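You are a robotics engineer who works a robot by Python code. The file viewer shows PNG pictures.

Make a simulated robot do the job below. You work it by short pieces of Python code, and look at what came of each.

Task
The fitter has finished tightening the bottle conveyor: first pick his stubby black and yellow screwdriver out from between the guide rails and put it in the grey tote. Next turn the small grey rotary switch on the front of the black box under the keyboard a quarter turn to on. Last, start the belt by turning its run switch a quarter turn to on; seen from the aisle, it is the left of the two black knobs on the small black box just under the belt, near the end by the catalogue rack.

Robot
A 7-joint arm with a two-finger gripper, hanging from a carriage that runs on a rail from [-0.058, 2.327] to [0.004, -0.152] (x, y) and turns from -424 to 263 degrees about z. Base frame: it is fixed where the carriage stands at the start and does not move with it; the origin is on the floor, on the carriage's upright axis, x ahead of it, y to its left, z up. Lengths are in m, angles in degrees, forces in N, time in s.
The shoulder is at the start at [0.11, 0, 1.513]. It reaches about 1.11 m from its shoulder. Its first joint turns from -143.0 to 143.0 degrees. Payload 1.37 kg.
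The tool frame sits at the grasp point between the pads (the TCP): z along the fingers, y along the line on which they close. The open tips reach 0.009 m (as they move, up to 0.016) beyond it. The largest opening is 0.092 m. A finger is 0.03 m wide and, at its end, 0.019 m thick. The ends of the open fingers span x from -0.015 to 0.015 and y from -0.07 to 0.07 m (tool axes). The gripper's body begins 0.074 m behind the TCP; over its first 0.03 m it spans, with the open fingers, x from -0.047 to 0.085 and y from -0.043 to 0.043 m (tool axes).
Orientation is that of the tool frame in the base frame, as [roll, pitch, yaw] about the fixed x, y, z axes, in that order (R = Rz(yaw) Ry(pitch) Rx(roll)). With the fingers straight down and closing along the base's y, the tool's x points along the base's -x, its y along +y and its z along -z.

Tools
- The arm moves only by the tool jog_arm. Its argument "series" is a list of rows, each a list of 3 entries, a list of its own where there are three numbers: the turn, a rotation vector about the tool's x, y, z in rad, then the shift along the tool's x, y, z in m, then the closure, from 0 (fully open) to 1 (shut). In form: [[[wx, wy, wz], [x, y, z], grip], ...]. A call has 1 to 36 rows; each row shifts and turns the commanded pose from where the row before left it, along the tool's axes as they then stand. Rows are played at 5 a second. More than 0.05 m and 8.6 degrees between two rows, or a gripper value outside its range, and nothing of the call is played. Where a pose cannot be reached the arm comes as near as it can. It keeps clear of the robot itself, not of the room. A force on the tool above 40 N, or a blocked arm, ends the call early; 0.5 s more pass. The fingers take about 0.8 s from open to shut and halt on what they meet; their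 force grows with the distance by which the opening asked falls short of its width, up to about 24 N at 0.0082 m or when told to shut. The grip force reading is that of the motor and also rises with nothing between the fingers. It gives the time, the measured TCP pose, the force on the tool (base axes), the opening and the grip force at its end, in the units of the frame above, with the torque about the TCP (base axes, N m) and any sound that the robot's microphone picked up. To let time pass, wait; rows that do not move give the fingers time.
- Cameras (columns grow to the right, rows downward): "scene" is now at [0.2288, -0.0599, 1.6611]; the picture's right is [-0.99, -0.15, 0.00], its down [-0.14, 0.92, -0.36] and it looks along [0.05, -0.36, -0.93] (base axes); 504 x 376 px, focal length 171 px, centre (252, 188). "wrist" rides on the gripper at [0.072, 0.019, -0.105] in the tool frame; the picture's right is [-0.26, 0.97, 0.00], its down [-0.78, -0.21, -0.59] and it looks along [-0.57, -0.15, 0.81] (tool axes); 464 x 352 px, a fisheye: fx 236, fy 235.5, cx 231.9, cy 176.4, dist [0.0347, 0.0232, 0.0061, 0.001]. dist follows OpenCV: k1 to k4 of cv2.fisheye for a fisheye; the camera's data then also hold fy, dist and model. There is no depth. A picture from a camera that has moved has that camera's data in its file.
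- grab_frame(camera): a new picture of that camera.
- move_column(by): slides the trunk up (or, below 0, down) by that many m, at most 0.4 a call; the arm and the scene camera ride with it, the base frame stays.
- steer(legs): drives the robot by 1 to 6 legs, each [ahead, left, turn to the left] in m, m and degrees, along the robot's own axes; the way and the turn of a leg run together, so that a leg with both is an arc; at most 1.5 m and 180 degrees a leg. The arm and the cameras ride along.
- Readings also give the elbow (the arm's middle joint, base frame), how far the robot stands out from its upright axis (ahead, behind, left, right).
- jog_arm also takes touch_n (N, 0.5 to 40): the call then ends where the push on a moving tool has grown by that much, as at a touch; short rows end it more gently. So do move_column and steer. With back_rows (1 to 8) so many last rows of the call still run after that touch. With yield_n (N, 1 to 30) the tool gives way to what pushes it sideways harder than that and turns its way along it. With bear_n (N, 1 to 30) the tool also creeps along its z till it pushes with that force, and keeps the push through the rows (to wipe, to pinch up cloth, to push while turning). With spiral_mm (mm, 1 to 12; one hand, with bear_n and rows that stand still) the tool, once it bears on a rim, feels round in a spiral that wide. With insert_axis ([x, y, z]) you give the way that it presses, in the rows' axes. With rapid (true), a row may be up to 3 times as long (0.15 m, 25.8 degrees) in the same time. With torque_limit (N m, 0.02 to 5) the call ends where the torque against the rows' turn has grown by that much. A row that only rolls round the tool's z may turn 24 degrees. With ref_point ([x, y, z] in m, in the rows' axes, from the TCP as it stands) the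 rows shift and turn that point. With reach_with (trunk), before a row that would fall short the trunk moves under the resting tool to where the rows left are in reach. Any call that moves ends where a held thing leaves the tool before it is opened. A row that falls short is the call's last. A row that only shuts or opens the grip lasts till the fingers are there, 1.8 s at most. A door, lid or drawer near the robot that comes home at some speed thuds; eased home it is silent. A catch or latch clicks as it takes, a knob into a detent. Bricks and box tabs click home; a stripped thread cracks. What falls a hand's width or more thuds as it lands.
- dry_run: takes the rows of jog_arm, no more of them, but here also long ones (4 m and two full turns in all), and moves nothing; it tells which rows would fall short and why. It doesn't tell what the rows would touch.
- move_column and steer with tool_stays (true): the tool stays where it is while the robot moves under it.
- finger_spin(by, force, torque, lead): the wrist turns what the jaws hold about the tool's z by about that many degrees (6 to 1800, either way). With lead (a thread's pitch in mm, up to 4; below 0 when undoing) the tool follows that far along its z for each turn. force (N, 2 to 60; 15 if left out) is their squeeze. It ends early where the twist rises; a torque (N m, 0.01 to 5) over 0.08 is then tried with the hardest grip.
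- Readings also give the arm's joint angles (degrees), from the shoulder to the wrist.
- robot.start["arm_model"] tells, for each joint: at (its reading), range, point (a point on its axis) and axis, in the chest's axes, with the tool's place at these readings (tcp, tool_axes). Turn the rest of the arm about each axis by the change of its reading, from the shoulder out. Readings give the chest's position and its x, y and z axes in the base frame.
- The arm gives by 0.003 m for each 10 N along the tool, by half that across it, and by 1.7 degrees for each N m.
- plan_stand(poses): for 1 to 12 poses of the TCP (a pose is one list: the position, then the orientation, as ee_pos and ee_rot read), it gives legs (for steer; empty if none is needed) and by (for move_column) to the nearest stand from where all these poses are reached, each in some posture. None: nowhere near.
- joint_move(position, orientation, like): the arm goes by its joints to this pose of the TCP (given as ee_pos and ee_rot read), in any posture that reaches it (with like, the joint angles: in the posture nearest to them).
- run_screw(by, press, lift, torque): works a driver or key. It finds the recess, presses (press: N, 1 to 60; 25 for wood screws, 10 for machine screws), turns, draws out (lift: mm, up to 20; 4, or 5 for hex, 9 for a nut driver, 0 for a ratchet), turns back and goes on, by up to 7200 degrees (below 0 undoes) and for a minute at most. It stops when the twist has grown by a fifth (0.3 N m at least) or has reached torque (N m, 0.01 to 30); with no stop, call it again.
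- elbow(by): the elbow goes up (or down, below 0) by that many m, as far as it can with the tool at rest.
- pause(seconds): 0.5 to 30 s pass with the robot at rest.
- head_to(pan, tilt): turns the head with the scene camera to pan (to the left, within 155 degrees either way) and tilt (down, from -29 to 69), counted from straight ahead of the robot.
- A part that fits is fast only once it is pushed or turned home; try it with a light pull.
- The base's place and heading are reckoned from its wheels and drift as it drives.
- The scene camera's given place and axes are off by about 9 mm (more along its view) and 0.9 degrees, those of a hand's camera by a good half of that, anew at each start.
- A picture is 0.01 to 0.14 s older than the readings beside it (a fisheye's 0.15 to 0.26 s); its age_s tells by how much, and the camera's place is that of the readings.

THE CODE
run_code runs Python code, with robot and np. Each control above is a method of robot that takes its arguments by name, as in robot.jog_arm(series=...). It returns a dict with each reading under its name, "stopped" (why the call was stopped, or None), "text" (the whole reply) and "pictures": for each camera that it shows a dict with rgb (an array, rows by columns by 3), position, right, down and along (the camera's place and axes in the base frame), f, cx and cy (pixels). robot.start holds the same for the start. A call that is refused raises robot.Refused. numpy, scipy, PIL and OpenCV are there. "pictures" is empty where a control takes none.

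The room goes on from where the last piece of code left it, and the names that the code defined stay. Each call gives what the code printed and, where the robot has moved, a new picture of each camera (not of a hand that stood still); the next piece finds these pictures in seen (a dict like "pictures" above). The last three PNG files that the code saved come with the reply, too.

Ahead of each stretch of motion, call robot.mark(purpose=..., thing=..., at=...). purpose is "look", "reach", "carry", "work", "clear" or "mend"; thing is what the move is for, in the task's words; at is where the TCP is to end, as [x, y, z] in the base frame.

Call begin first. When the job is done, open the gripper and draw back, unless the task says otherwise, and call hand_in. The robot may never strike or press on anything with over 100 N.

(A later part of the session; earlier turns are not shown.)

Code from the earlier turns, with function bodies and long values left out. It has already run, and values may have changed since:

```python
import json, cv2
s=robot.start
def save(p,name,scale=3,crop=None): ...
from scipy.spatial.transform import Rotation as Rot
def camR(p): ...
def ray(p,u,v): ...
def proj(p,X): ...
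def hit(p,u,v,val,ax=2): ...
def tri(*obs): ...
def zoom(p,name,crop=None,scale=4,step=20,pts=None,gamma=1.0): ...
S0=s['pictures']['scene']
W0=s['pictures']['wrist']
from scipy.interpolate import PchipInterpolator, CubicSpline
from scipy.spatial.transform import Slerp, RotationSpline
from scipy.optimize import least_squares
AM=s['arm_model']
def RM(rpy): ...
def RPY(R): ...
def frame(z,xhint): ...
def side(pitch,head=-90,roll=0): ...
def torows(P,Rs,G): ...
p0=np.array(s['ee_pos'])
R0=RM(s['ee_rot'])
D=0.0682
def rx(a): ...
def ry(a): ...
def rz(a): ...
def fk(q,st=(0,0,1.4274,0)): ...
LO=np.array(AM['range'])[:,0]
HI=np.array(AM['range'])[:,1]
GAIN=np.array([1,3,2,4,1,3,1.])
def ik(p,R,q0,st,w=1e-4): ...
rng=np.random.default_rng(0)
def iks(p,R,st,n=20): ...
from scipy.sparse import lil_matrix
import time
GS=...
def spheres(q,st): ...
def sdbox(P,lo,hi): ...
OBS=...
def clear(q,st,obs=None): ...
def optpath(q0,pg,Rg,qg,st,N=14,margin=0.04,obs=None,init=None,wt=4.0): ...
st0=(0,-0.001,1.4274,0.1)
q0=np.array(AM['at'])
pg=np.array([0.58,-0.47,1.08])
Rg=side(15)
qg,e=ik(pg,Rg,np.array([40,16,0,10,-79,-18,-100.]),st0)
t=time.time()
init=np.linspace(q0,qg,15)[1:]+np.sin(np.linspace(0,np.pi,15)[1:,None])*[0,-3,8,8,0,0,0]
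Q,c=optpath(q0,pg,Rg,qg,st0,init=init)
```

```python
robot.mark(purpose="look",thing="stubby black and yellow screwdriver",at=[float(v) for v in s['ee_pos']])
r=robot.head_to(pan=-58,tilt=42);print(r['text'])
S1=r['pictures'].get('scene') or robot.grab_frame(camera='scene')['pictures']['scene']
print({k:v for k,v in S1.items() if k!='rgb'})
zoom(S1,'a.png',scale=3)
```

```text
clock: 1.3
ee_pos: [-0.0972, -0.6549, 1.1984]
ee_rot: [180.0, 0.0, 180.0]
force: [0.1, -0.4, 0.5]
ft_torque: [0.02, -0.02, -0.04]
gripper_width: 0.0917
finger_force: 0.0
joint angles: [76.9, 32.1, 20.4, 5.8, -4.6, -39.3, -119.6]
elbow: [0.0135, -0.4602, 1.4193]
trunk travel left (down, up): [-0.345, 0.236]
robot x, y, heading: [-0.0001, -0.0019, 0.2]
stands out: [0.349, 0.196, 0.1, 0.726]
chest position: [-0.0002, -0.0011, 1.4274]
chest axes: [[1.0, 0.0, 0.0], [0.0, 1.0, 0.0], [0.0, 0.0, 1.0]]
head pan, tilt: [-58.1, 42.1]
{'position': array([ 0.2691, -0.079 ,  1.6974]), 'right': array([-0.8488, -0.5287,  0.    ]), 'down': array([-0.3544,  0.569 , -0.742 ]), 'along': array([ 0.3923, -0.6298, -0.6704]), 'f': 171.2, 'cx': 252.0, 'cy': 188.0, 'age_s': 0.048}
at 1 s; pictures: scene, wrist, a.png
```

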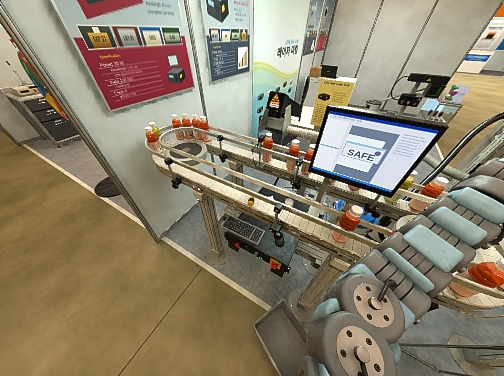

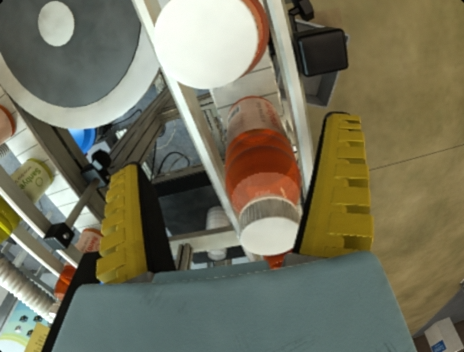

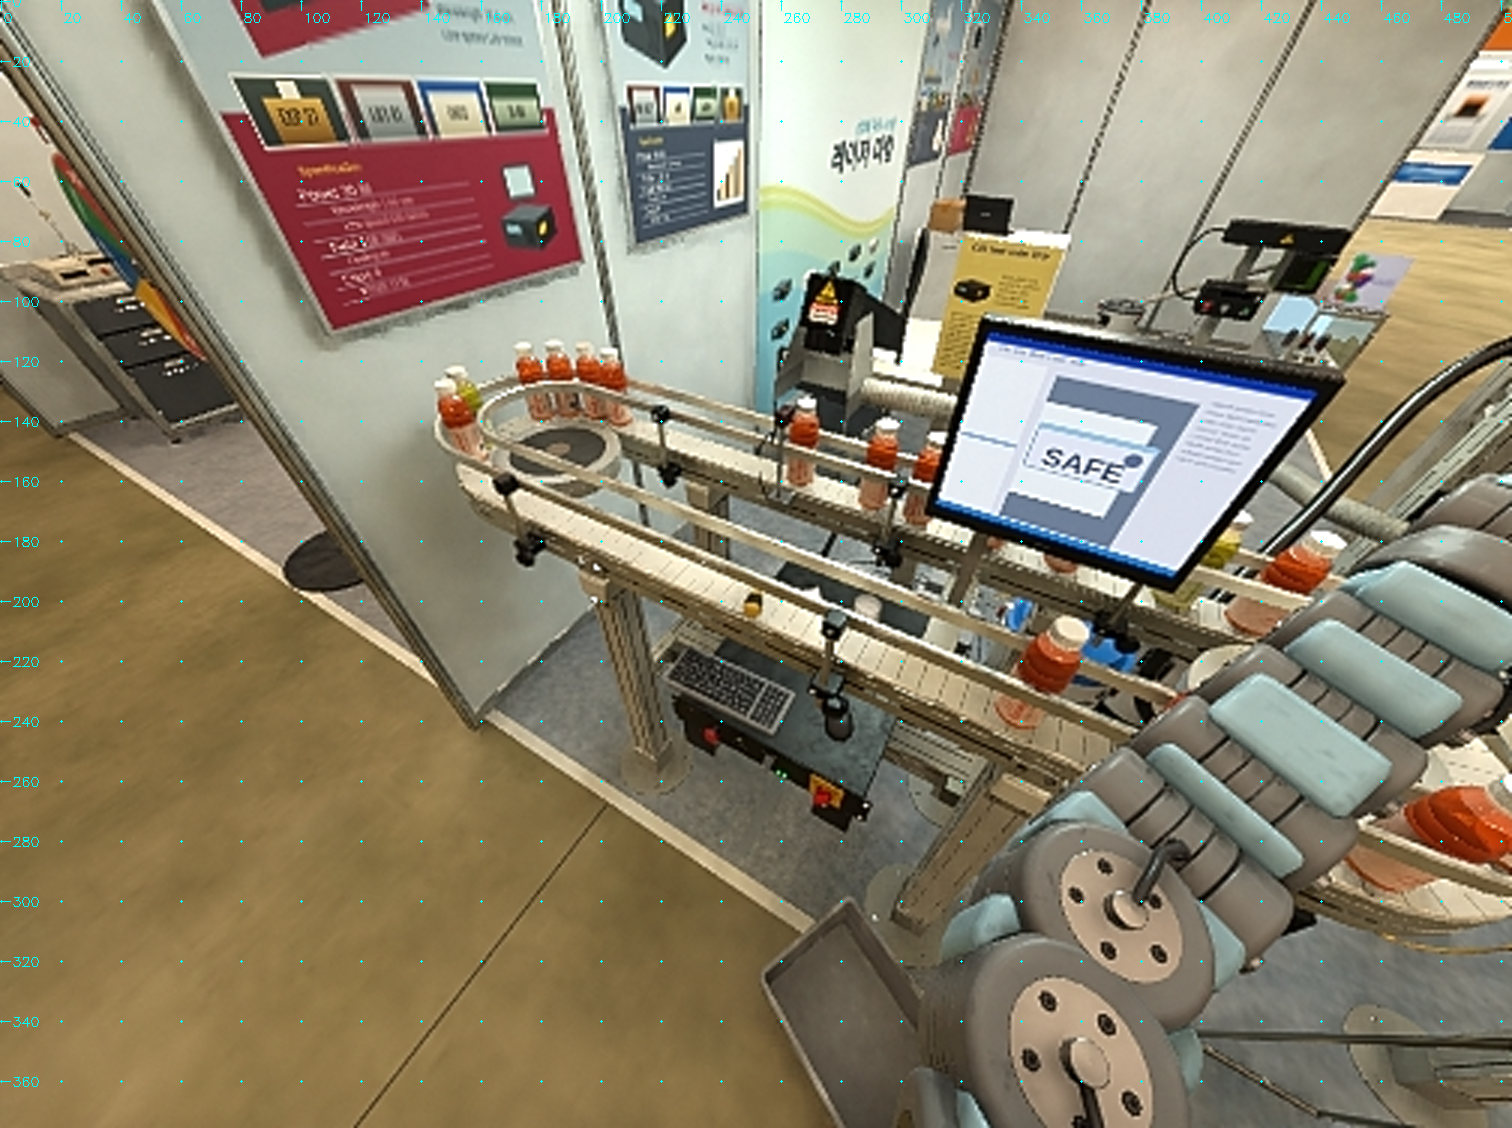

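```python
def corr(p,w,t=(0,0,0)):
    R=camR(p);R2=R@Rot.from_rotvec(w).as_matrix();o=dict(p);o['right'],o['down'],o['along']=R2.T;o['position']=np.array(p['position'])+R@np.array(t);return o
def lines(p,minlen=30):
    g=cv2.cvtColor(cv2.resize(np.asarray(p['rgb'],np.uint8),None,fx=2,fy=2,interpolation=cv2.INTER_CUBIC),cv2.COLOR_RGB2GRAY)
    L=cv2.createLineSegmentDetector(scale=0.5).detect(g)[0].reshape(-1,4);L=(L+.5)/2-.5
    return L[np.hypot(L[:,0]-L[:,2],L[:,1]-L[:,3])>minlen]
def lnorm(p,l):
    n=np.cross(ray(p,l[0],l[1])[1],ray(p,l[2],l[3])[1]);return n/np.linalg.norm(n)
V=[]
for p in (S1,S0):
    for l in lines(p,35):
        n=lnorm(p,l)
        if abs(n[2])<0.06: V.append((p,l));print(p is S1,np.round(l,1),round(np.degrees(n[2]),2))
def warp_to(src,dst,z=None):
    h,w=dst['rgb'].shape[:2];uu,vv=np.meshgrid(np.arange(w),np.arange(h))
    d=np.stack([(uu-dst['cx'])/dst['f'],(vv-dst['cy'])/dst['f'],np.ones_like(uu,float)],-1).reshape(-1,3)@camR(dst).T
    m=proj(src,src['position']+d).reshape(h,w,2).astype(np.float32);m[(d@src['along']).reshape(h,w)<0.05]=-10
    return cv2.remap(np.asarray(src['rgb'],np.uint8),m[...,0],m[...,1],cv2.INTER_CUBIC)
def match(A,B):
    a=warp_to(A,B);sf=cv2.SIFT_create(contrastThreshold=0.02)
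    up=lambda im:cv2.cvtColor(cv2.resize(np.asarray(im,np.uint8),None,fx=2,fy=2,interpolation=cv2.INTER_CUBIC),cv2.COLOR_RGB2GRAY)
    k1,d1=sf.detectAndCompute(up(a),None);k2,d2=sf.detectAndCompute(up(B['rgb']),None);out=[]
    for m,n in cv2.BFMatcher().knnMatch(d1,d2,k=2):
        if m.distance<0.65*n.distance:
            u=(np.array(k1[m.queryIdx].pt)+.25)/2-.5;v=(np.array(k2[m.trainIdx].pt)+.25)/2-.5
            out.append((proj(A,A['position']+ray(B,*u)[1]),v))
    return out
M01=match(S0,S1);print(len(M01))
def epi(A,B,M):
    b=B['position']-A['position'];o=[]
    for u,v in M:
        d1=ray(A,*u)[1];d2=ray(B,*v)[1];n=np.cross(b,d1);o.append(171*(n@d2)/np.linalg.norm(n))
    return np.array(o)
rr=least_squares(lambda w:epi(corr(S0,w),corr(S1,w),M01),np.zeros(3),loss='cauchy',f_scale=0.3);print(np.degrees(rr.x),np.median(np.abs(rr.fun)))
fv=lambda w:np.array([lnorm(corr(p,w),l)[2]*np.hypot(l[0]-l[2],l[1]-l[3]) for p,l in V])
r2=least_squares(lambda w:np.r_[fv(w),w*5],np.zeros(3),loss='cauchy',f_scale=0.3);print(np.degrees(r2.x),r2.fun.round(2))
r3=least_squares(lambda w:np.r_[fv(w),epi(corr(S0,w),corr(S1,w),M01),w*5],r2.x,loss='cauchy',f_scale=0.3);print(np.degrees(r3.x))
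zoom(S1,'a.png',(225,180,300,280),12,10)
```

```text
True [328.8 110.4 311.4 166.6] 1.19
True [447.8 126.9 390.5 196.7] 1.41
True [390.4 191.6 438.  131.1] -1.14
True [315.7 142.4 326.2 105.5] -0.74
True [442.  159.  473.9 125. ] -2.09
True [203.  114.3 182.7   0.2] -0.49
True [473.4 135.4 440.5 170.6] 0.7
True [249.1  33.2 248.9  69.3] 1.17
True [297.8  71.3 309.4   0.1] -0.93
True [197.   58.1 205.4 110.4] 0.81
True [471.3 130.3 421.8 182.8] 1.84
True [422.9 183.9 451.9 154.9] -3.0
True [492.8  16.6 471.2  48.2] 0.78
True [183.7  35.6 194.7  90.6] -0.06
True [386.9  95.6 435.4  -0.2] -1.46
True [110.2 108.7  73.1  37.8] -0.2
True [353.8  75.4 375.4  15. ] -1.28
True [399.1 134.5 369.3 181.3] 1.27
True [383.6   0.  355.7  76.4] 1.29
True [438.1   0.1 399.   76.6] 1.2
True [253.9   0.2 252.7  62.3] 1.14
True [337.3   0.  322.5  62.3] 0.99
True [ 49.9  -0.1 108.6 110.6] 0.3
True [104.8 161.5   0.3   6.2] -0.29
True [449.8  75.  477.1  35.2] -1.56
True [ -1.    9.1  90.4 143.1] 0.29
True [  1.    0.4  93.  140.4] 0.47
True [114.9 172.8 148.3 222.9] 0.12
True [477.1  34.8 500.3   1.3] -1.9
True [ 38.5 133.9   4.9  95.6] 0.07
True [251.4  45.3 252.    0.2] -0.97
True [ -0.2  18.6  64.7 111.6] 0.31
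True [ 72.1 119.3   0.2  15.3] -0.22
True [201.8  39.  196.1  -0. ] -0.12
True [250.5 134.3 251.1  70.2] -0.9
True [ 18.1 101.4  50.9 139.5] -0.6
True [88.7 86.9 57.8 29.4] -1.17
False [243.2   0.2 244.4  51.2] 0.97
False [326.4  59.9 350.8  -0.3] -1.28
False [474.6 148.1 442.6 165. ] -2.8
False [321.5   0.  305.8  54.1] 1.3
False [482.9 135.4 450.4 150.5] 3.12
False [ -0.5 141.9  93.8 183.3] -0.5
False [371.4 183.5 331.  205.8] 1.33
False [ 40.4 374.6 111.5 332.6] -1.24
False [126.7 337.5  73.6 374.8] 1.3
False [141.5 130.  165.2 156.3] -0.4
193
[ 0.7052  0.3067 -1.275 ] 0.1923255630402617
[-0.7684  0.8941 -0.6157] [-0.09  0.22  0.17  0.35 -0.68  0.66 -0.46  0.08  0.35 -0.03  0.75 -1.26 -0.34 -0.84 -0.29  0.23  0.02 -0.03 -0.01 -0.16  0.08 -0.29 -0.1  -0.3
 -0.23  0.28  0.76 -0.09 -0.43  0.1   0.07  0.26 -0.09  0.51  0.18 -0.58 -0.96 -0.06 -0.01 -2.5   0.06  1.24 -0.33  0.13 -0.08  0.09 -0.39 -0.07
  0.08 -0.05]
[-0.66    1.0211 -0.3326]
at 1 s; pictures: a.png
```

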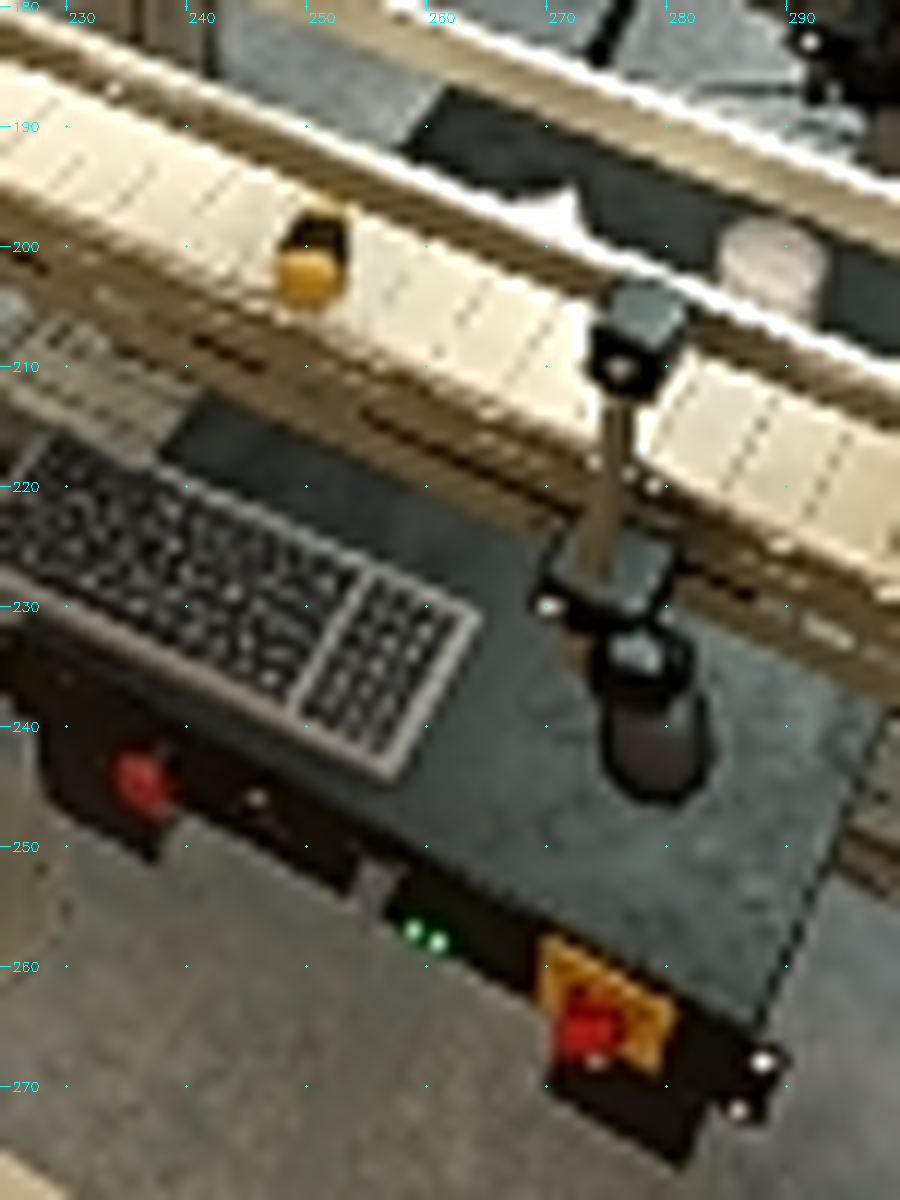

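```python
wS=r3.x;A=corr(S0,wS);B=corr(S1,wS)
print('monitor BL',tri((A,242,59),(B,308.3,171)),'BR',tri((A,329,67),(B,392,197)))
print('cap',tri((A,297,89.5),(B,357.3,208.7)))
print('sd butt',tri((A,192.3,118.7),(B,250,202.6)))
print('red',tri((A,198.3,168),(B,236.5,244.6)),'green',tri((A,225,171),(B,260,257.5)))
print('tote',tri((A,238.5,221.5),(B,254,326)),tri((A,257,196),(B,282,299.5)))
print('floorline',hit(A,177,202,0),hit(A,141,330,0),hit(B,202,268,0))
print('tote',[hit(A,*u,0.12) for u in((238.5,221.5),(257,196),(270,243))])
for z in (1.0,1.02):print([hit(A,*u,z) for u in((360,141),(200,123.5),(100,112.5),(200,110.5))])
for z in (1.12,1.14):print([hit(A,*u,z) for u in((200,104),(370,123.3),(230,92),(383,108))])
print('sd',hit(A,192.3,118.7,1.03),hit(A,191.3,111.5,1.03),hit(B,250,202.6,1.03),hit(B,252,196.5,1.03))
print('caps',hit(A,297,89.5,1.21),hit(A,410.5,100.5,1.21))
```

```text
monitor BL (array([ 0.4055, -0.9861,  1.0632]), [0.0015, 0.0015]) BR (array([-0.0643, -1.0737,  1.017 ]), [0.0008, 0.0008])
cap (array([ 0.1146, -0.7818,  1.0924]), [0.0025, 0.0025])
sd butt (array([ 0.6592, -0.7217,  0.8739]), [0.0014, 0.0014])
red (array([ 0.7185, -0.619 ,  0.4396]), [0.0006, 0.0006]) green (array([ 0.5173, -0.6497,  0.387 ]), [0.0013, 0.0013])
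tote (array([ 0.3501, -0.2862,  0.2133]), [0.001, 0.001]) (array([ 0.2371, -0.6226, -0.075 ]), [0.0123, 0.0123])
floorline [ 1.0067 -0.4199  0.    ] [0.9747 0.6255 0.    ] [ 1.0169 -0.4305  0.    ]
tote [array([ 0.3574, -0.3016,  0.12  ]), array([ 0.2262, -0.5641,  0.12  ]), array([ 0.058 , -0.1607,  0.12  ])]
[array([-0.2112, -0.6161,  1.    ]), array([ 0.546 , -0.5947,  1.    ]), array([ 1.0373, -0.5812,  1.    ]), array([ 0.566 , -0.6723,  1.    ])]
[array([-0.1979, -0.5993,  1.02  ]), array([ 0.5364, -0.5785,  1.02  ]), array([ 1.0128, -0.5654,  1.02  ]), array([ 0.5558, -0.6538,  1.02  ])]
[array([ 0.5134, -0.5946,  1.12  ]), array([-0.1778, -0.6081,  1.12  ]), array([ 0.4049, -0.6807,  1.12  ]), array([-0.24  , -0.6988,  1.12  ])]
[array([ 0.5029, -0.5748,  1.14  ]), array([-0.1628, -0.5878,  1.14  ]), array([ 0.3984, -0.6578,  1.14  ]), array([-0.2226, -0.6752,  1.14  ])]
sd [ 0.5733 -0.5915  1.03  ] [ 0.5892 -0.632   1.03  ] [ 0.5858 -0.5988  1.03  ] [ 0.6003 -0.6427  1.03  ]
caps [ 0.1398 -0.63    1.21  ] [-0.2649 -0.6449  1.21  ]
at 1 s; pictures: none, as the robot has not moved
```

```python
S1b=robot.grab_frame(camera='scene')['pictures']['scene']
print({k:v for k,v in S1b.items() if k!='rgb'})
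g=lambda p:cv2.cvtColor(np.asarray(p['rgb'],np.uint8),cv2.COLOR_RGB2GRAY).astype(np.float32)
print(cv2.phaseCorrelate(g(S1),g(S1b)))
print(np.median([v-u for u,v in match(S1,S1b)],0))
print('disc1',tri((A,305.5,192),(B,361,353)),'disc2',tri((A,312.5,156),(B,375,303)), fk(q0,st0)[2][3:5])
X=np.array([np.r_[u,v,tri((A,*u),(B,*v))[0]] for u,v in M01]);print(X[::6].round(2))
```

```text
{'position': array([ 0.2691, -0.079 ,  1.6974]), 'right': array([-0.8488, -0.5287,  0.    ]), 'down': array([-0.3544,  0.569 , -0.742 ]), 'along': array([ 0.3923, -0.6298, -0.6704]), 'f': 171.2, 'cx': 252.0, 'cy': 188.0, 'age_s': 0.048}
((0.002889862790937059, 0.001590393566146986), 0.9995545501054343)
[ 0.001  -0.0068]
disc1 (array([ 0.1373, -0.1832,  1.3508]), [0.0007, 0.0007]) disc2 (array([ 0.129 , -0.2587,  1.3622]), [0.0002, 0.0002]) [[ 0.1479 -0.1618  1.3474]
 [ 0.1393 -0.2291  1.3544]]
[[ 29.48 164.66 119.35 193.3    3.45  -0.74  -0.53]
 [ 58.58 105.25 165.36 166.09   1.47  -0.71   0.86]
 [ 83.86 126.66 171.08 183.34   1.34  -0.63   0.79]
 [ 59.71  69.88 177.77 146.54   1.68  -1.02   0.83]
 [160.9  188.15 194.67 248.14   1.47  -0.66  -0.44]
 [111.66  71.52 208.56 154.42   1.38  -1.11   0.79]
 [117.51  54.46 218.02 146.17   1.32  -1.19   0.86]
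 [181.42 159.36 225.32 230.9    0.86  -0.67   0.45]
 [196.55 165.36 236.34 241.72   0.71  -0.61   0.51]
 [189.18 110.68 250.52 196.21   0.65  -0.72   0.94]
 [175.82  57.67 254.46 155.96   1.04  -1.43   0.72]
 [209.4  118.56 264.95 207.08   0.55  -0.71   0.91]
 [232.53 171.1  268.02 261.21   0.43  -0.6    0.5 ]
 [223.22 122.9  276.08 215.32   0.45  -0.65   0.96]
 [243.32 172.55 278.31 267.23   0.36  -0.62   0.47]
 [244.99 158.35 284.56 252.41   0.36  -0.74   0.48]
 [219.87  24.11 296.93 145.05   0.57  -1.23   1.08]
 [242.09  23.76 315.54 148.77   0.42  -1.11   1.15]
 [294.53 156.45 350.97 292.97   0.16  -0.26   1.35]
 [302.99 164.14 361.85 309.23   0.15  -0.24   1.36]
 [287.54  23.57 354.82 157.99   0.2   -0.99   1.23]
 [309.55 183.39 368.4  341.43   0.13  -0.2    1.35]
 [315.85 195.98 376.66 367.23   0.12  -0.18   1.35]
 [301.67  38.18 366.5  170.1    0.13  -0.99   1.18]
 [312.56  74.11 373.22 197.49  -0.    -1.13   0.93]
 [310.13   8.97 377.04 153.38   0.12  -1.01   1.27]
 [325.1  138.59 393.39 285.61   0.1   -0.31   1.36]
 [332.94  96.15 402.8  238.65   0.09  -0.42   1.37]
 [344.09 115.49 409.59 258.3    0.01  -0.48   1.26]
 [362.16  96.02 442.02 250.61   0.03  -0.42   1.38]
 [369.96  20.6  438.95 166.92  -0.43  -1.83   0.91]
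 [386.45  84.23 475.05 246.58  -0.04  -0.47   1.38]
 [396.07 107.38 488.58 265.93  -0.32  -0.74   1.1 ]]
at 1 s; pictures: none, as the robot has not moved
```

```python
def smooth(P,Rs,G,v=0.035,wdeg=6.0,ease=True):
    P=np.array(P,float);RR=Rot.from_matrix(np.array(Rs))
    seg=np.maximum(np.linalg.norm(np.diff(P,axis=0),axis=1)/v,np.degrees((RR[:-1].inv()*RR[1:]).magnitude())/wdeg);seg=np.maximum(seg,1e-3)
    T=np.r_[0,np.cumsum(seg)];fp=PchipInterpolator(T,P) if len(P)>2 else (lambda t:P[0]+np.outer(t/T[-1],P[1]-P[0]))
    fr=RotationSpline(T,RR) if len(P)>2 else Slerp(T,RR)
    n=max(2,int(np.ceil(T[-1]))+(2 if ease else 0))
    while True:
        w=np.ones(n)
        if ease and n>=4: w[0]=w[-1]=0.35;w[1]=w[-2]=0.7
        t=np.clip(np.r_[0,np.cumsum(w)]/w.sum()*T[-1],0,T[-1])
        PP=fp(t);RRs=fr(t).as_matrix();rows=torows(PP,RRs,np.interp(t,T,G))
        if max(np.linalg.norm(r[0]) for r in rows)<np.radians(8.4) and max(np.linalg.norm(r[1]) for r in rows)<0.049: return rows,PP,RRs
        n+=1
def sim(PP,RRs,q,st,obs=None,show=True):
    for p,R in zip(PP,RRs):
        q,e=ik(p,R,q,st,1e-3)
        if show:
            c=clear(q,st,obs);k=min(c,key=c.get);print(p.round(3),np.round(q),round(e,4),k,c[k])
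    return q
OBS['conv']=([-0.45,-1.0,0.88],[1.3,-0.575,1.135]);OBS['br']=([0.38,-0.6,0.92],[0.44,-0.53,1.145]);OBS['br0']=([-0.16,-0.6,0.92],[-0.11,-0.55,1.14])
pg=np.array([0.535,-0.475,1.085]);Rg=side(18,-74)
Q2,c=optpath(q0,pg,Rg,None,st0,init=Q[1:],margin=0.055);print(c)
F=[fk(q,st0) for q in Q2]
P=[p0]+[f[0] for f in F[1:]];Rs=[R0]+[f[1] for f in F[1:]]
rows,PP,RRs=smooth(P,Rs,np.interp(np.arange(15),[0,4,10,14],[0,0,0.3,0.3]))
print(len(rows),robot.dry_run(series=rows)['text'])
sim(PP,RRs,q0,st0)
```

```text
1.1429627096734776
30 every row is in reach
[-0.097 -0.655  1.198] [  76.   32.   21.    5.   -5.  -39. -120.] 0.0 b2 0.026
[-0.098 -0.653  1.203] [  74.   32.   22.    6.   -7.  -39. -121.] 0.0 b2 0.028
[-0.1   -0.645  1.213] [  69.   32.   24.    6.  -11.  -39. -124.] 0.0 b2 0.034
[-0.1  -0.63  1.23] [  61.   32.   27.    8.  -17.  -39. -128.] 0.0 monitor 0.03
[-0.097 -0.604  1.252] [  52.   32.   32.    8.  -24.  -39. -133.] 0.0 monitor 0.039
[-0.089 -0.587  1.267] [  46.   32.   34.    9.  -30.  -39. -136.] 0.0 monitor 0.046
[-0.071 -0.574  1.278] [  40.   31.   35.    9.  -35.  -39. -138.] 0.0 b2 0.052
[-0.05  -0.569  1.285] [  36.   30.   35.   10.  -40.  -39. -139.] 0.0 monitor 0.05
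[-0.022 -0.568  1.291] [  31.   30.   35.   10.  -44.  -39. -139.] 0.0 monitor 0.051
[ 0.008 -0.567  1.294] [  27.   28.   35.   10.  -46.  -39. -139.] 0.0 monitor 0.053
[ 0.042 -0.569  1.297] [  22.   27.   35.   10.  -48.  -39. -139.] 0.0 monitor 0.053
[ 0.078 -0.572  1.298] [  18.   26.   35.   10.  -49.  -39. -138.] 0.0 monitor 0.054
[ 0.113 -0.575  1.298] [  14.   25.   36.   10.  -49.  -38. -137.] 0.0 monitor 0.055
[ 0.147 -0.577  1.297] [  10.   24.   36.   11.  -48.  -38. -137.] 0.0 monitor 0.054
[ 0.182 -0.58   1.294] [   7.   23.   36.   11.  -47.  -38. -136.] 0.0 monitor 0.053
[ 0.216 -0.582  1.289] [   3.   22.   36.   11.  -46.  -37. -134.] 0.0 monitor 0.053
[ 0.25  -0.584  1.282] [   1.   20.   36.   12.  -43.  -37. -133.] 0.0 monitor 0.053
[ 0.284 -0.585  1.273] [  -1.   18.   36.   12.  -39.  -37. -131.] 0.0 monitor 0.055
[ 0.317 -0.583  1.263] [  -3.   17.   36.   14.  -34.  -37. -129.] 0.0 monitor 0.061
[ 0.349 -0.577  1.252] [  -3.   15.   36.   15.  -30.  -37. -128.] 0.0 monitor 0.07
[ 0.381 -0.568  1.24 ] [  -4.   13.   36.   17.  -26.  -38. -126.] 0.0 br 0.068
[ 0.411 -0.556  1.229] [  -4.   11.   36.   19.  -21.  -38. -124.] 0.0 br 0.061
[ 0.439 -0.54   1.216] [  -3.   10.   36.   21.  -18.  -39. -122.] 0.0 conv 0.057
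[ 0.465 -0.522  1.205] [  -2.    8.   35.   22.  -16.  -39. -120.] 0.0 conv 0.056
[ 0.49  -0.503  1.194] [  -1.    7.   35.   24.  -14.  -39. -118.] 0.0 br 0.055
[ 0.51  -0.488  1.179] [   1.    7.   34.   25.  -12.  -38. -116.] 0.0 br 0.051
[ 0.528 -0.477  1.157] [   2.    6.   33.   26.  -11.  -37. -114.] 0.0 br 0.052
[ 0.537 -0.471  1.133] [   6.    5.   32.   28.   -8.  -35. -112.] 0.0 br 0.052
[ 0.536 -0.472  1.11 ] [  11.    4.   32.   29.   -6.  -33. -111.] 0.0 br 0.047
[ 0.536 -0.473  1.093] [  14.    3.   31.   29.   -4.  -31. -110.] 0.0 br 0.043
[ 0.535 -0.475  1.085] [  15.    2.   31.   29.   -3.  -30. -110.] 0.0 br 0.04
at 1 s; pictures: scene, wrist
```

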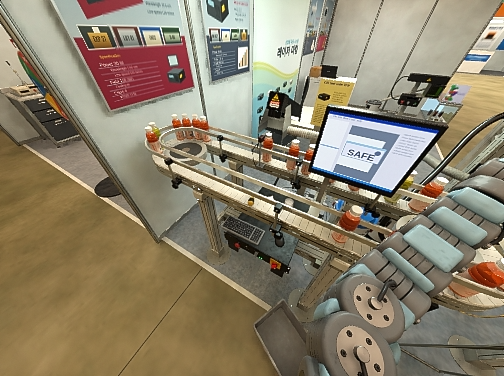

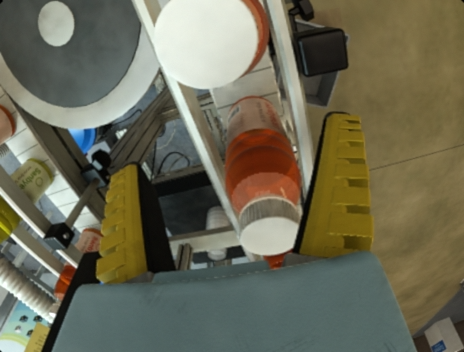

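```python
LOG=[]
def state(r):
    global cur
    cur=r;LOG.append(r)
    c=r['chest position'];ax=np.array(r['chest axes'])
    return np.array(r['ee_pos']),RM(r['ee_rot']),np.array(r['joint angles']),(c[0],c[1],c[2],r['robot x, y, heading'][2])
rows,_,_=smooth(PP[:26],RRs[:26],np.interp(np.arange(26),[0,8,20,25],[0,0,0.3,0.3]),v=0.04,wdeg=7.5)
d=robot.dry_run(series=rows)['text'];print(len(rows),d)
if d.startswith('every'):
    robot.mark(purpose="reach",thing="stubby black and yellow screwdriver",at=PP[25].tolist())
    r=robot.jog_arm(series=rows);print(r['text']);p,R,q,st=state(r);print(fk(q,st)[0]-p)
    W2=robot.grab_frame(camera='wrist')['pictures']['wrist'];S2=robot.grab_frame(camera='scene')['pictures']['scene']
    zoom(W2,'a.png',scale=3);zoom(S2,'b.png',scale=3)
```

```text
23 every row is in reach
clock: 6.4
ee_pos: [0.5105, -0.4858, 1.1797]
ee_rot: [155.4, -74.7, -73.4]
force: [0.1, 0.7, 0.8]
ft_torque: [-0.01, -0.01, 0.01]
gripper_width: 0.064
finger_force: 1.8
joint angles: [8.8, 8.3, 21.2, 26.4, -36.9, -36.1, -130.2]
elbow: [0.3651, -0.1863, 1.1183]
joints allow a turn about the tool's z of: [310.0, -50.0]
trunk travel left (down, up): [-0.345, 0.236]
robot x, y, heading: [-0.0001, -0.0019, 0.2]
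stands out: [0.609, 0.14, 0.1, 0.51]
chest position: [-0.0001, -0.0011, 1.4273]
chest axes: [[1.0, 0.0, 0.0001], [0.0, 1.0, 0.0], [-0.0001, 0.0, 1.0]]
head pan, tilt: [-58.1, 42.1]
[ 0.001   0.0005 -0.0007]
at 6 s; pictures: scene, wrist, a.png, b.png
```

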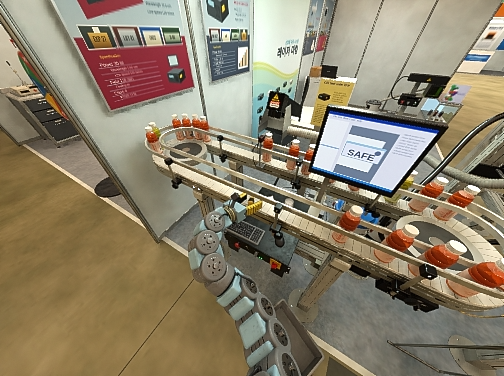

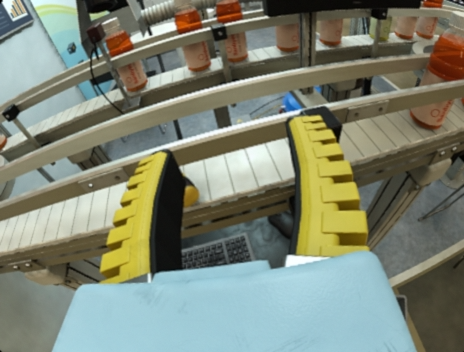

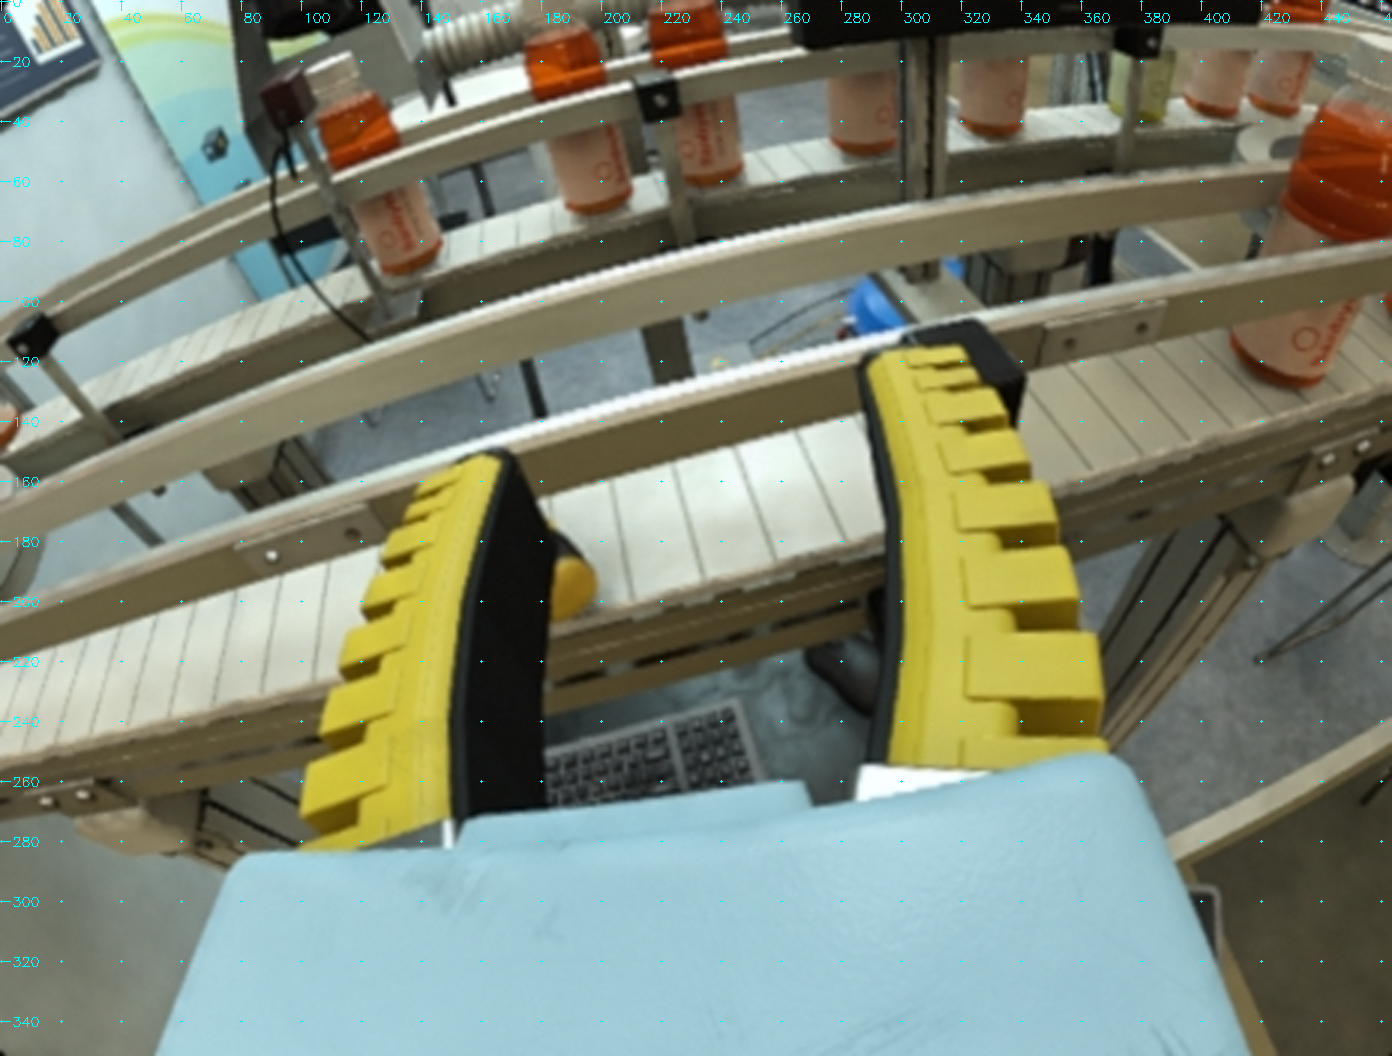

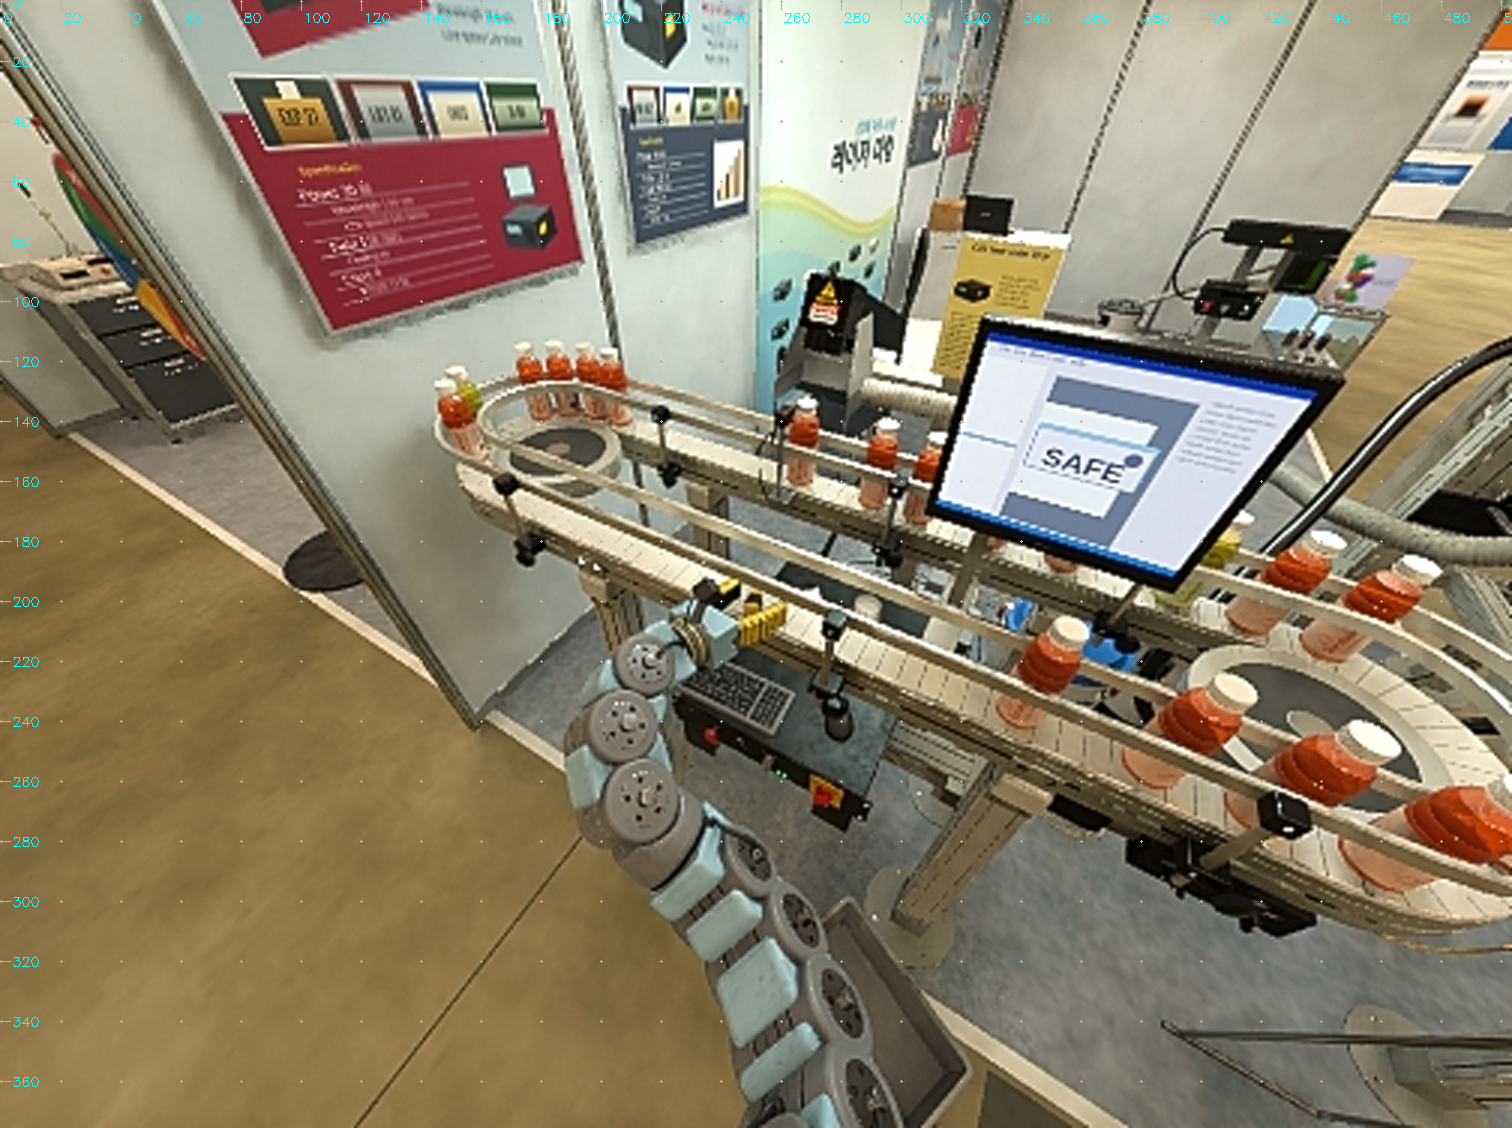

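```python
B=corr(S2,wS)
print({k:v for k,v in W2.items() if k!='rgb'})
print('butt',tri((A,192.3,118.7),(W2,187.5,195)))
print('kbd corner',tri((B,264.5,231),(W2,246,233)))
print('bottle base',tri((B,338.5,242),(W2,424,128)))
print('far bracket',tri((B,298.5,162.5),(W2,219,33)),tri((B,220,138),(W2,10,111)))
print('monitor',tri((B,308.3,171),(W2,265,15)))
print('foot',tri((B,387.5,341),(W2,418,220)))
for z in (0.98,1.0,1.02): print(z,'belt near',hit(W2,212,200,z),hit(W2,20,246,z),hit(W2,364,157,z),'butt',hit(W2,187.5,195,z+0.017))
for z in (1.1,1.12,1.14): print(z,'rail',hit(W2,230,131,z),hit(W2,20,189,z),hit(W2,400,90,z))
zoom(S2,'a.png',(360,255,460,335),12,10,gamma=0.6)
zoom(W2,'b.png',(150,150,240,230),10,10)
```

```text
{'position': array([ 0.5118, -0.4022,  1.2767]), 'right': array([-0.971 ,  0.188 , -0.1479]), 'down': array([ 0.239 ,  0.7348, -0.6348]), 'along': array([-0.0108, -0.6517, -0.7584]), 'f': 236.0, 'cx': 231.9, 'cy': 176.4, 'fy': 235.5, 'dist': array([0.0347, 0.0232, 0.0061, 0.001 ]), 'model': 'fisheye', 'age_s': 0.189}
butt (array([ 0.5714, -0.592 ,  1.0351]), [0.0037, 0.0037])
kbd corner (array([ 0.5068, -0.6555,  0.761 ]), [0.0038, 0.0038])
bottle base (array([ 0.1377, -0.6273,  1.0122]), [0.0039, 0.0039])
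far bracket (array([ 0.4616, -0.9317,  1.1352]), [0.0024, 0.0024]) (array([ 1.0498, -0.9444,  1.1249]), [0.0047, 0.0047])
monitor (array([ 0.3827, -0.8274,  1.1779]), [0.0027, 0.0027])
foot (array([-0.4916, -0.7306,  0.1035]), [0.0089, 0.0089])
0.98 belt near [ 0.5468 -0.6197  0.98  ] [ 0.9584 -0.6115  0.98  ] [ 0.2748 -0.6278  0.98  ] butt [ 0.581  -0.6274  0.997 ]
1.0 belt near [ 0.5445 -0.605   1.    ] [ 0.9283 -0.5974  1.    ] [ 0.2908 -0.6126  1.    ] butt [ 0.5761 -0.6113  1.017 ]
1.02 belt near [ 0.5421 -0.5904  1.02  ] [ 0.8982 -0.5833  1.02  ] [ 0.3068 -0.5974  1.02  ] butt [ 0.5711 -0.5952  1.037 ]
1.1 rail [ 0.498  -0.6244  1.1   ] [ 0.8316 -0.6323  1.1   ] [ 0.2277 -0.6425  1.1   ]
1.12 rail [ 0.4996 -0.5992  1.12  ] [ 0.7954 -0.6062  1.12  ] [ 0.2598 -0.6153  1.12  ]
1.14 rail [ 0.5011 -0.5741  1.14  ] [ 0.7592 -0.5802  1.14  ] [ 0.292  -0.5881  1.14  ]
at 6 s; pictures: a.png, b.png
```

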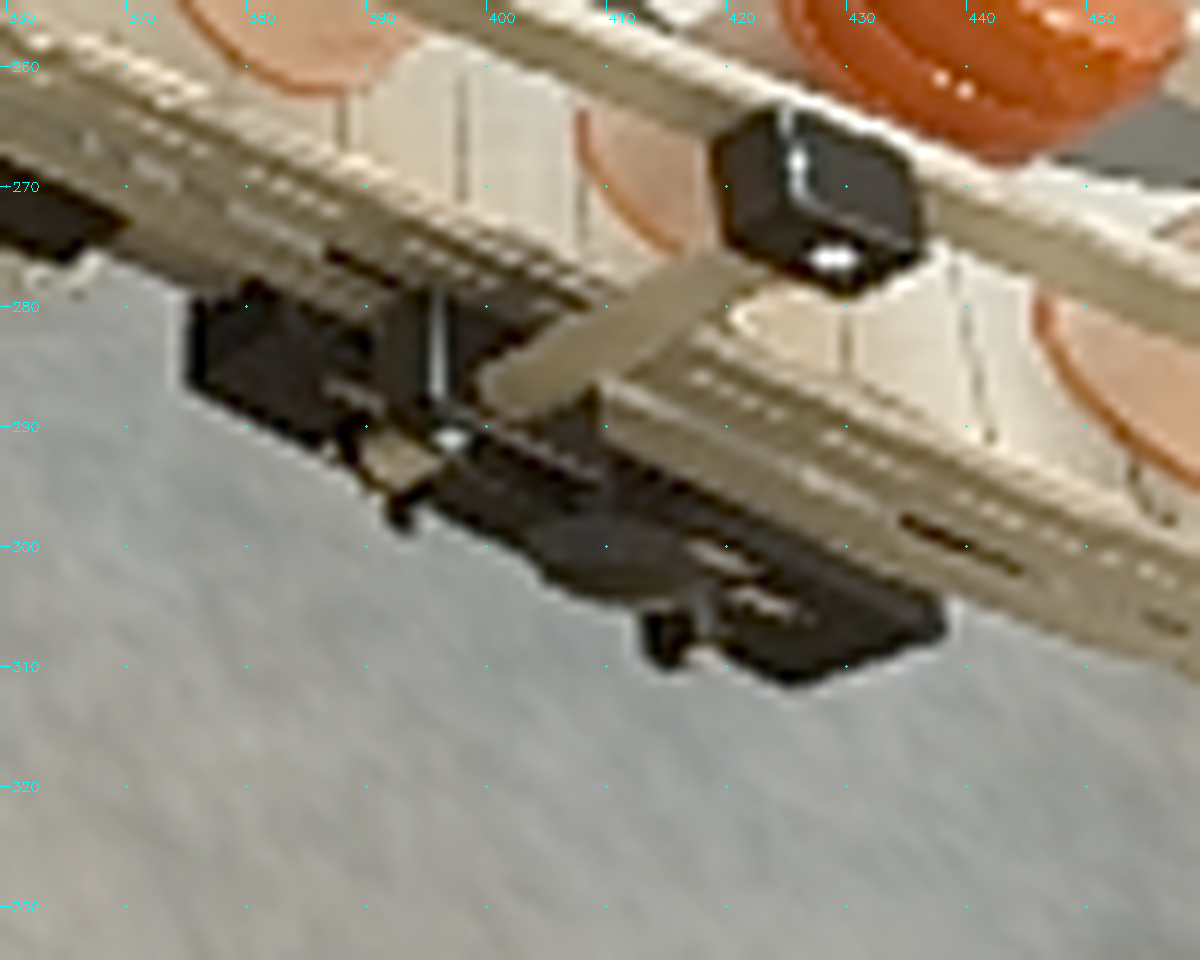

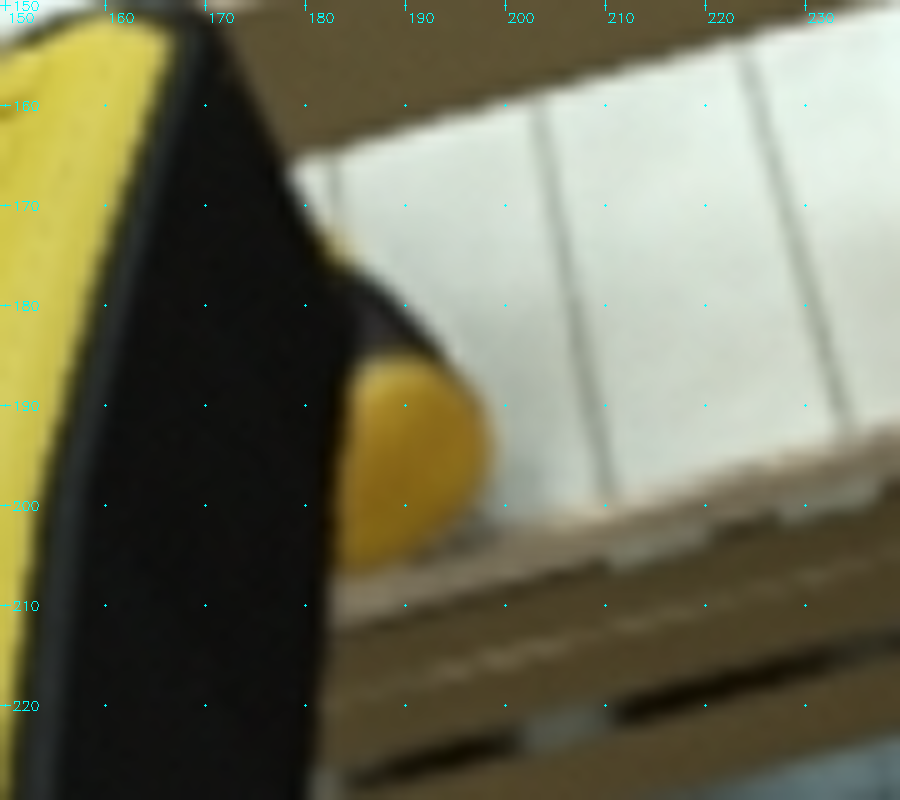

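```python
def pics():
    return robot.grab_frame(camera='wrist')['pictures']['wrist'],robot.grab_frame(camera='scene')['pictures']['scene']
def go(P,Rs,G,purpose,thing,v=0.035,wdeg=6.5,**kw):
    global p,R,q,st,grip,r
    rows,PP,RRs=smooth([p]+list(P),[R]+list(Rs),[grip]+list(G),v,wdeg)
    d=robot.dry_run(series=rows)['text'];print(len(rows),d)
    if not d.startswith('every'): return False
    robot.mark(purpose=purpose,thing=thing,at=[float(x) for x in P[-1]])
    r=robot.jog_arm(series=rows,**kw);print(r['text']);p,R,q,st=state(r);grip=G[-1]
    return True
grip=0.3
SD="stubby black and yellow screwdriver"
Rg=side(15,-72);pg=np.array([0.578,-0.612,1.032])
go([[0.535,-0.485,1.11],pg-0.09*Rg[:,2]],[side(15,-78,-2),Rg],[0.3,0.3],'reach',SD,v=0.03)
W3,S3=pics();zoom(W3,'a.png',scale=3);zoom(W3,'b.png',(170,70,290,170),10,10)
```

```text
8 every row is in reach
clock: 8.5
ee_pos: [0.5499, -0.5323, 1.0562]
ee_rot: [179.5, -75.0, -71.3]
force: [0.5, 0.1, 0.8]
ft_torque: [0.04, 0.01, 0.0]
gripper_width: 0.064
finger_force: 1.0
joint angles: [24.4, 5.2, 15.0, 25.1, -26.6, -21.7, -126.7]
elbow: [0.2821, -0.1995, 1.0467]
joints allow a turn about the tool's z of: [330.0, -70.0]
trunk travel left (down, up): [-0.345, 0.236]
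robot x, y, heading: [-0.0001, -0.0019, 0.2]
stands out: [0.603, 0.14, 0.102, 0.564]
chest position: [-0.0002, -0.0011, 1.4274]
chest axes: [[1.0, 0.0, 0.0], [0.0, 1.0, 0.0], [0.0, 0.0, 1.0]]
head pan, tilt: [-58.1, 42.1]
at 9 s; pictures: scene, wrist, a.png, b.png
```

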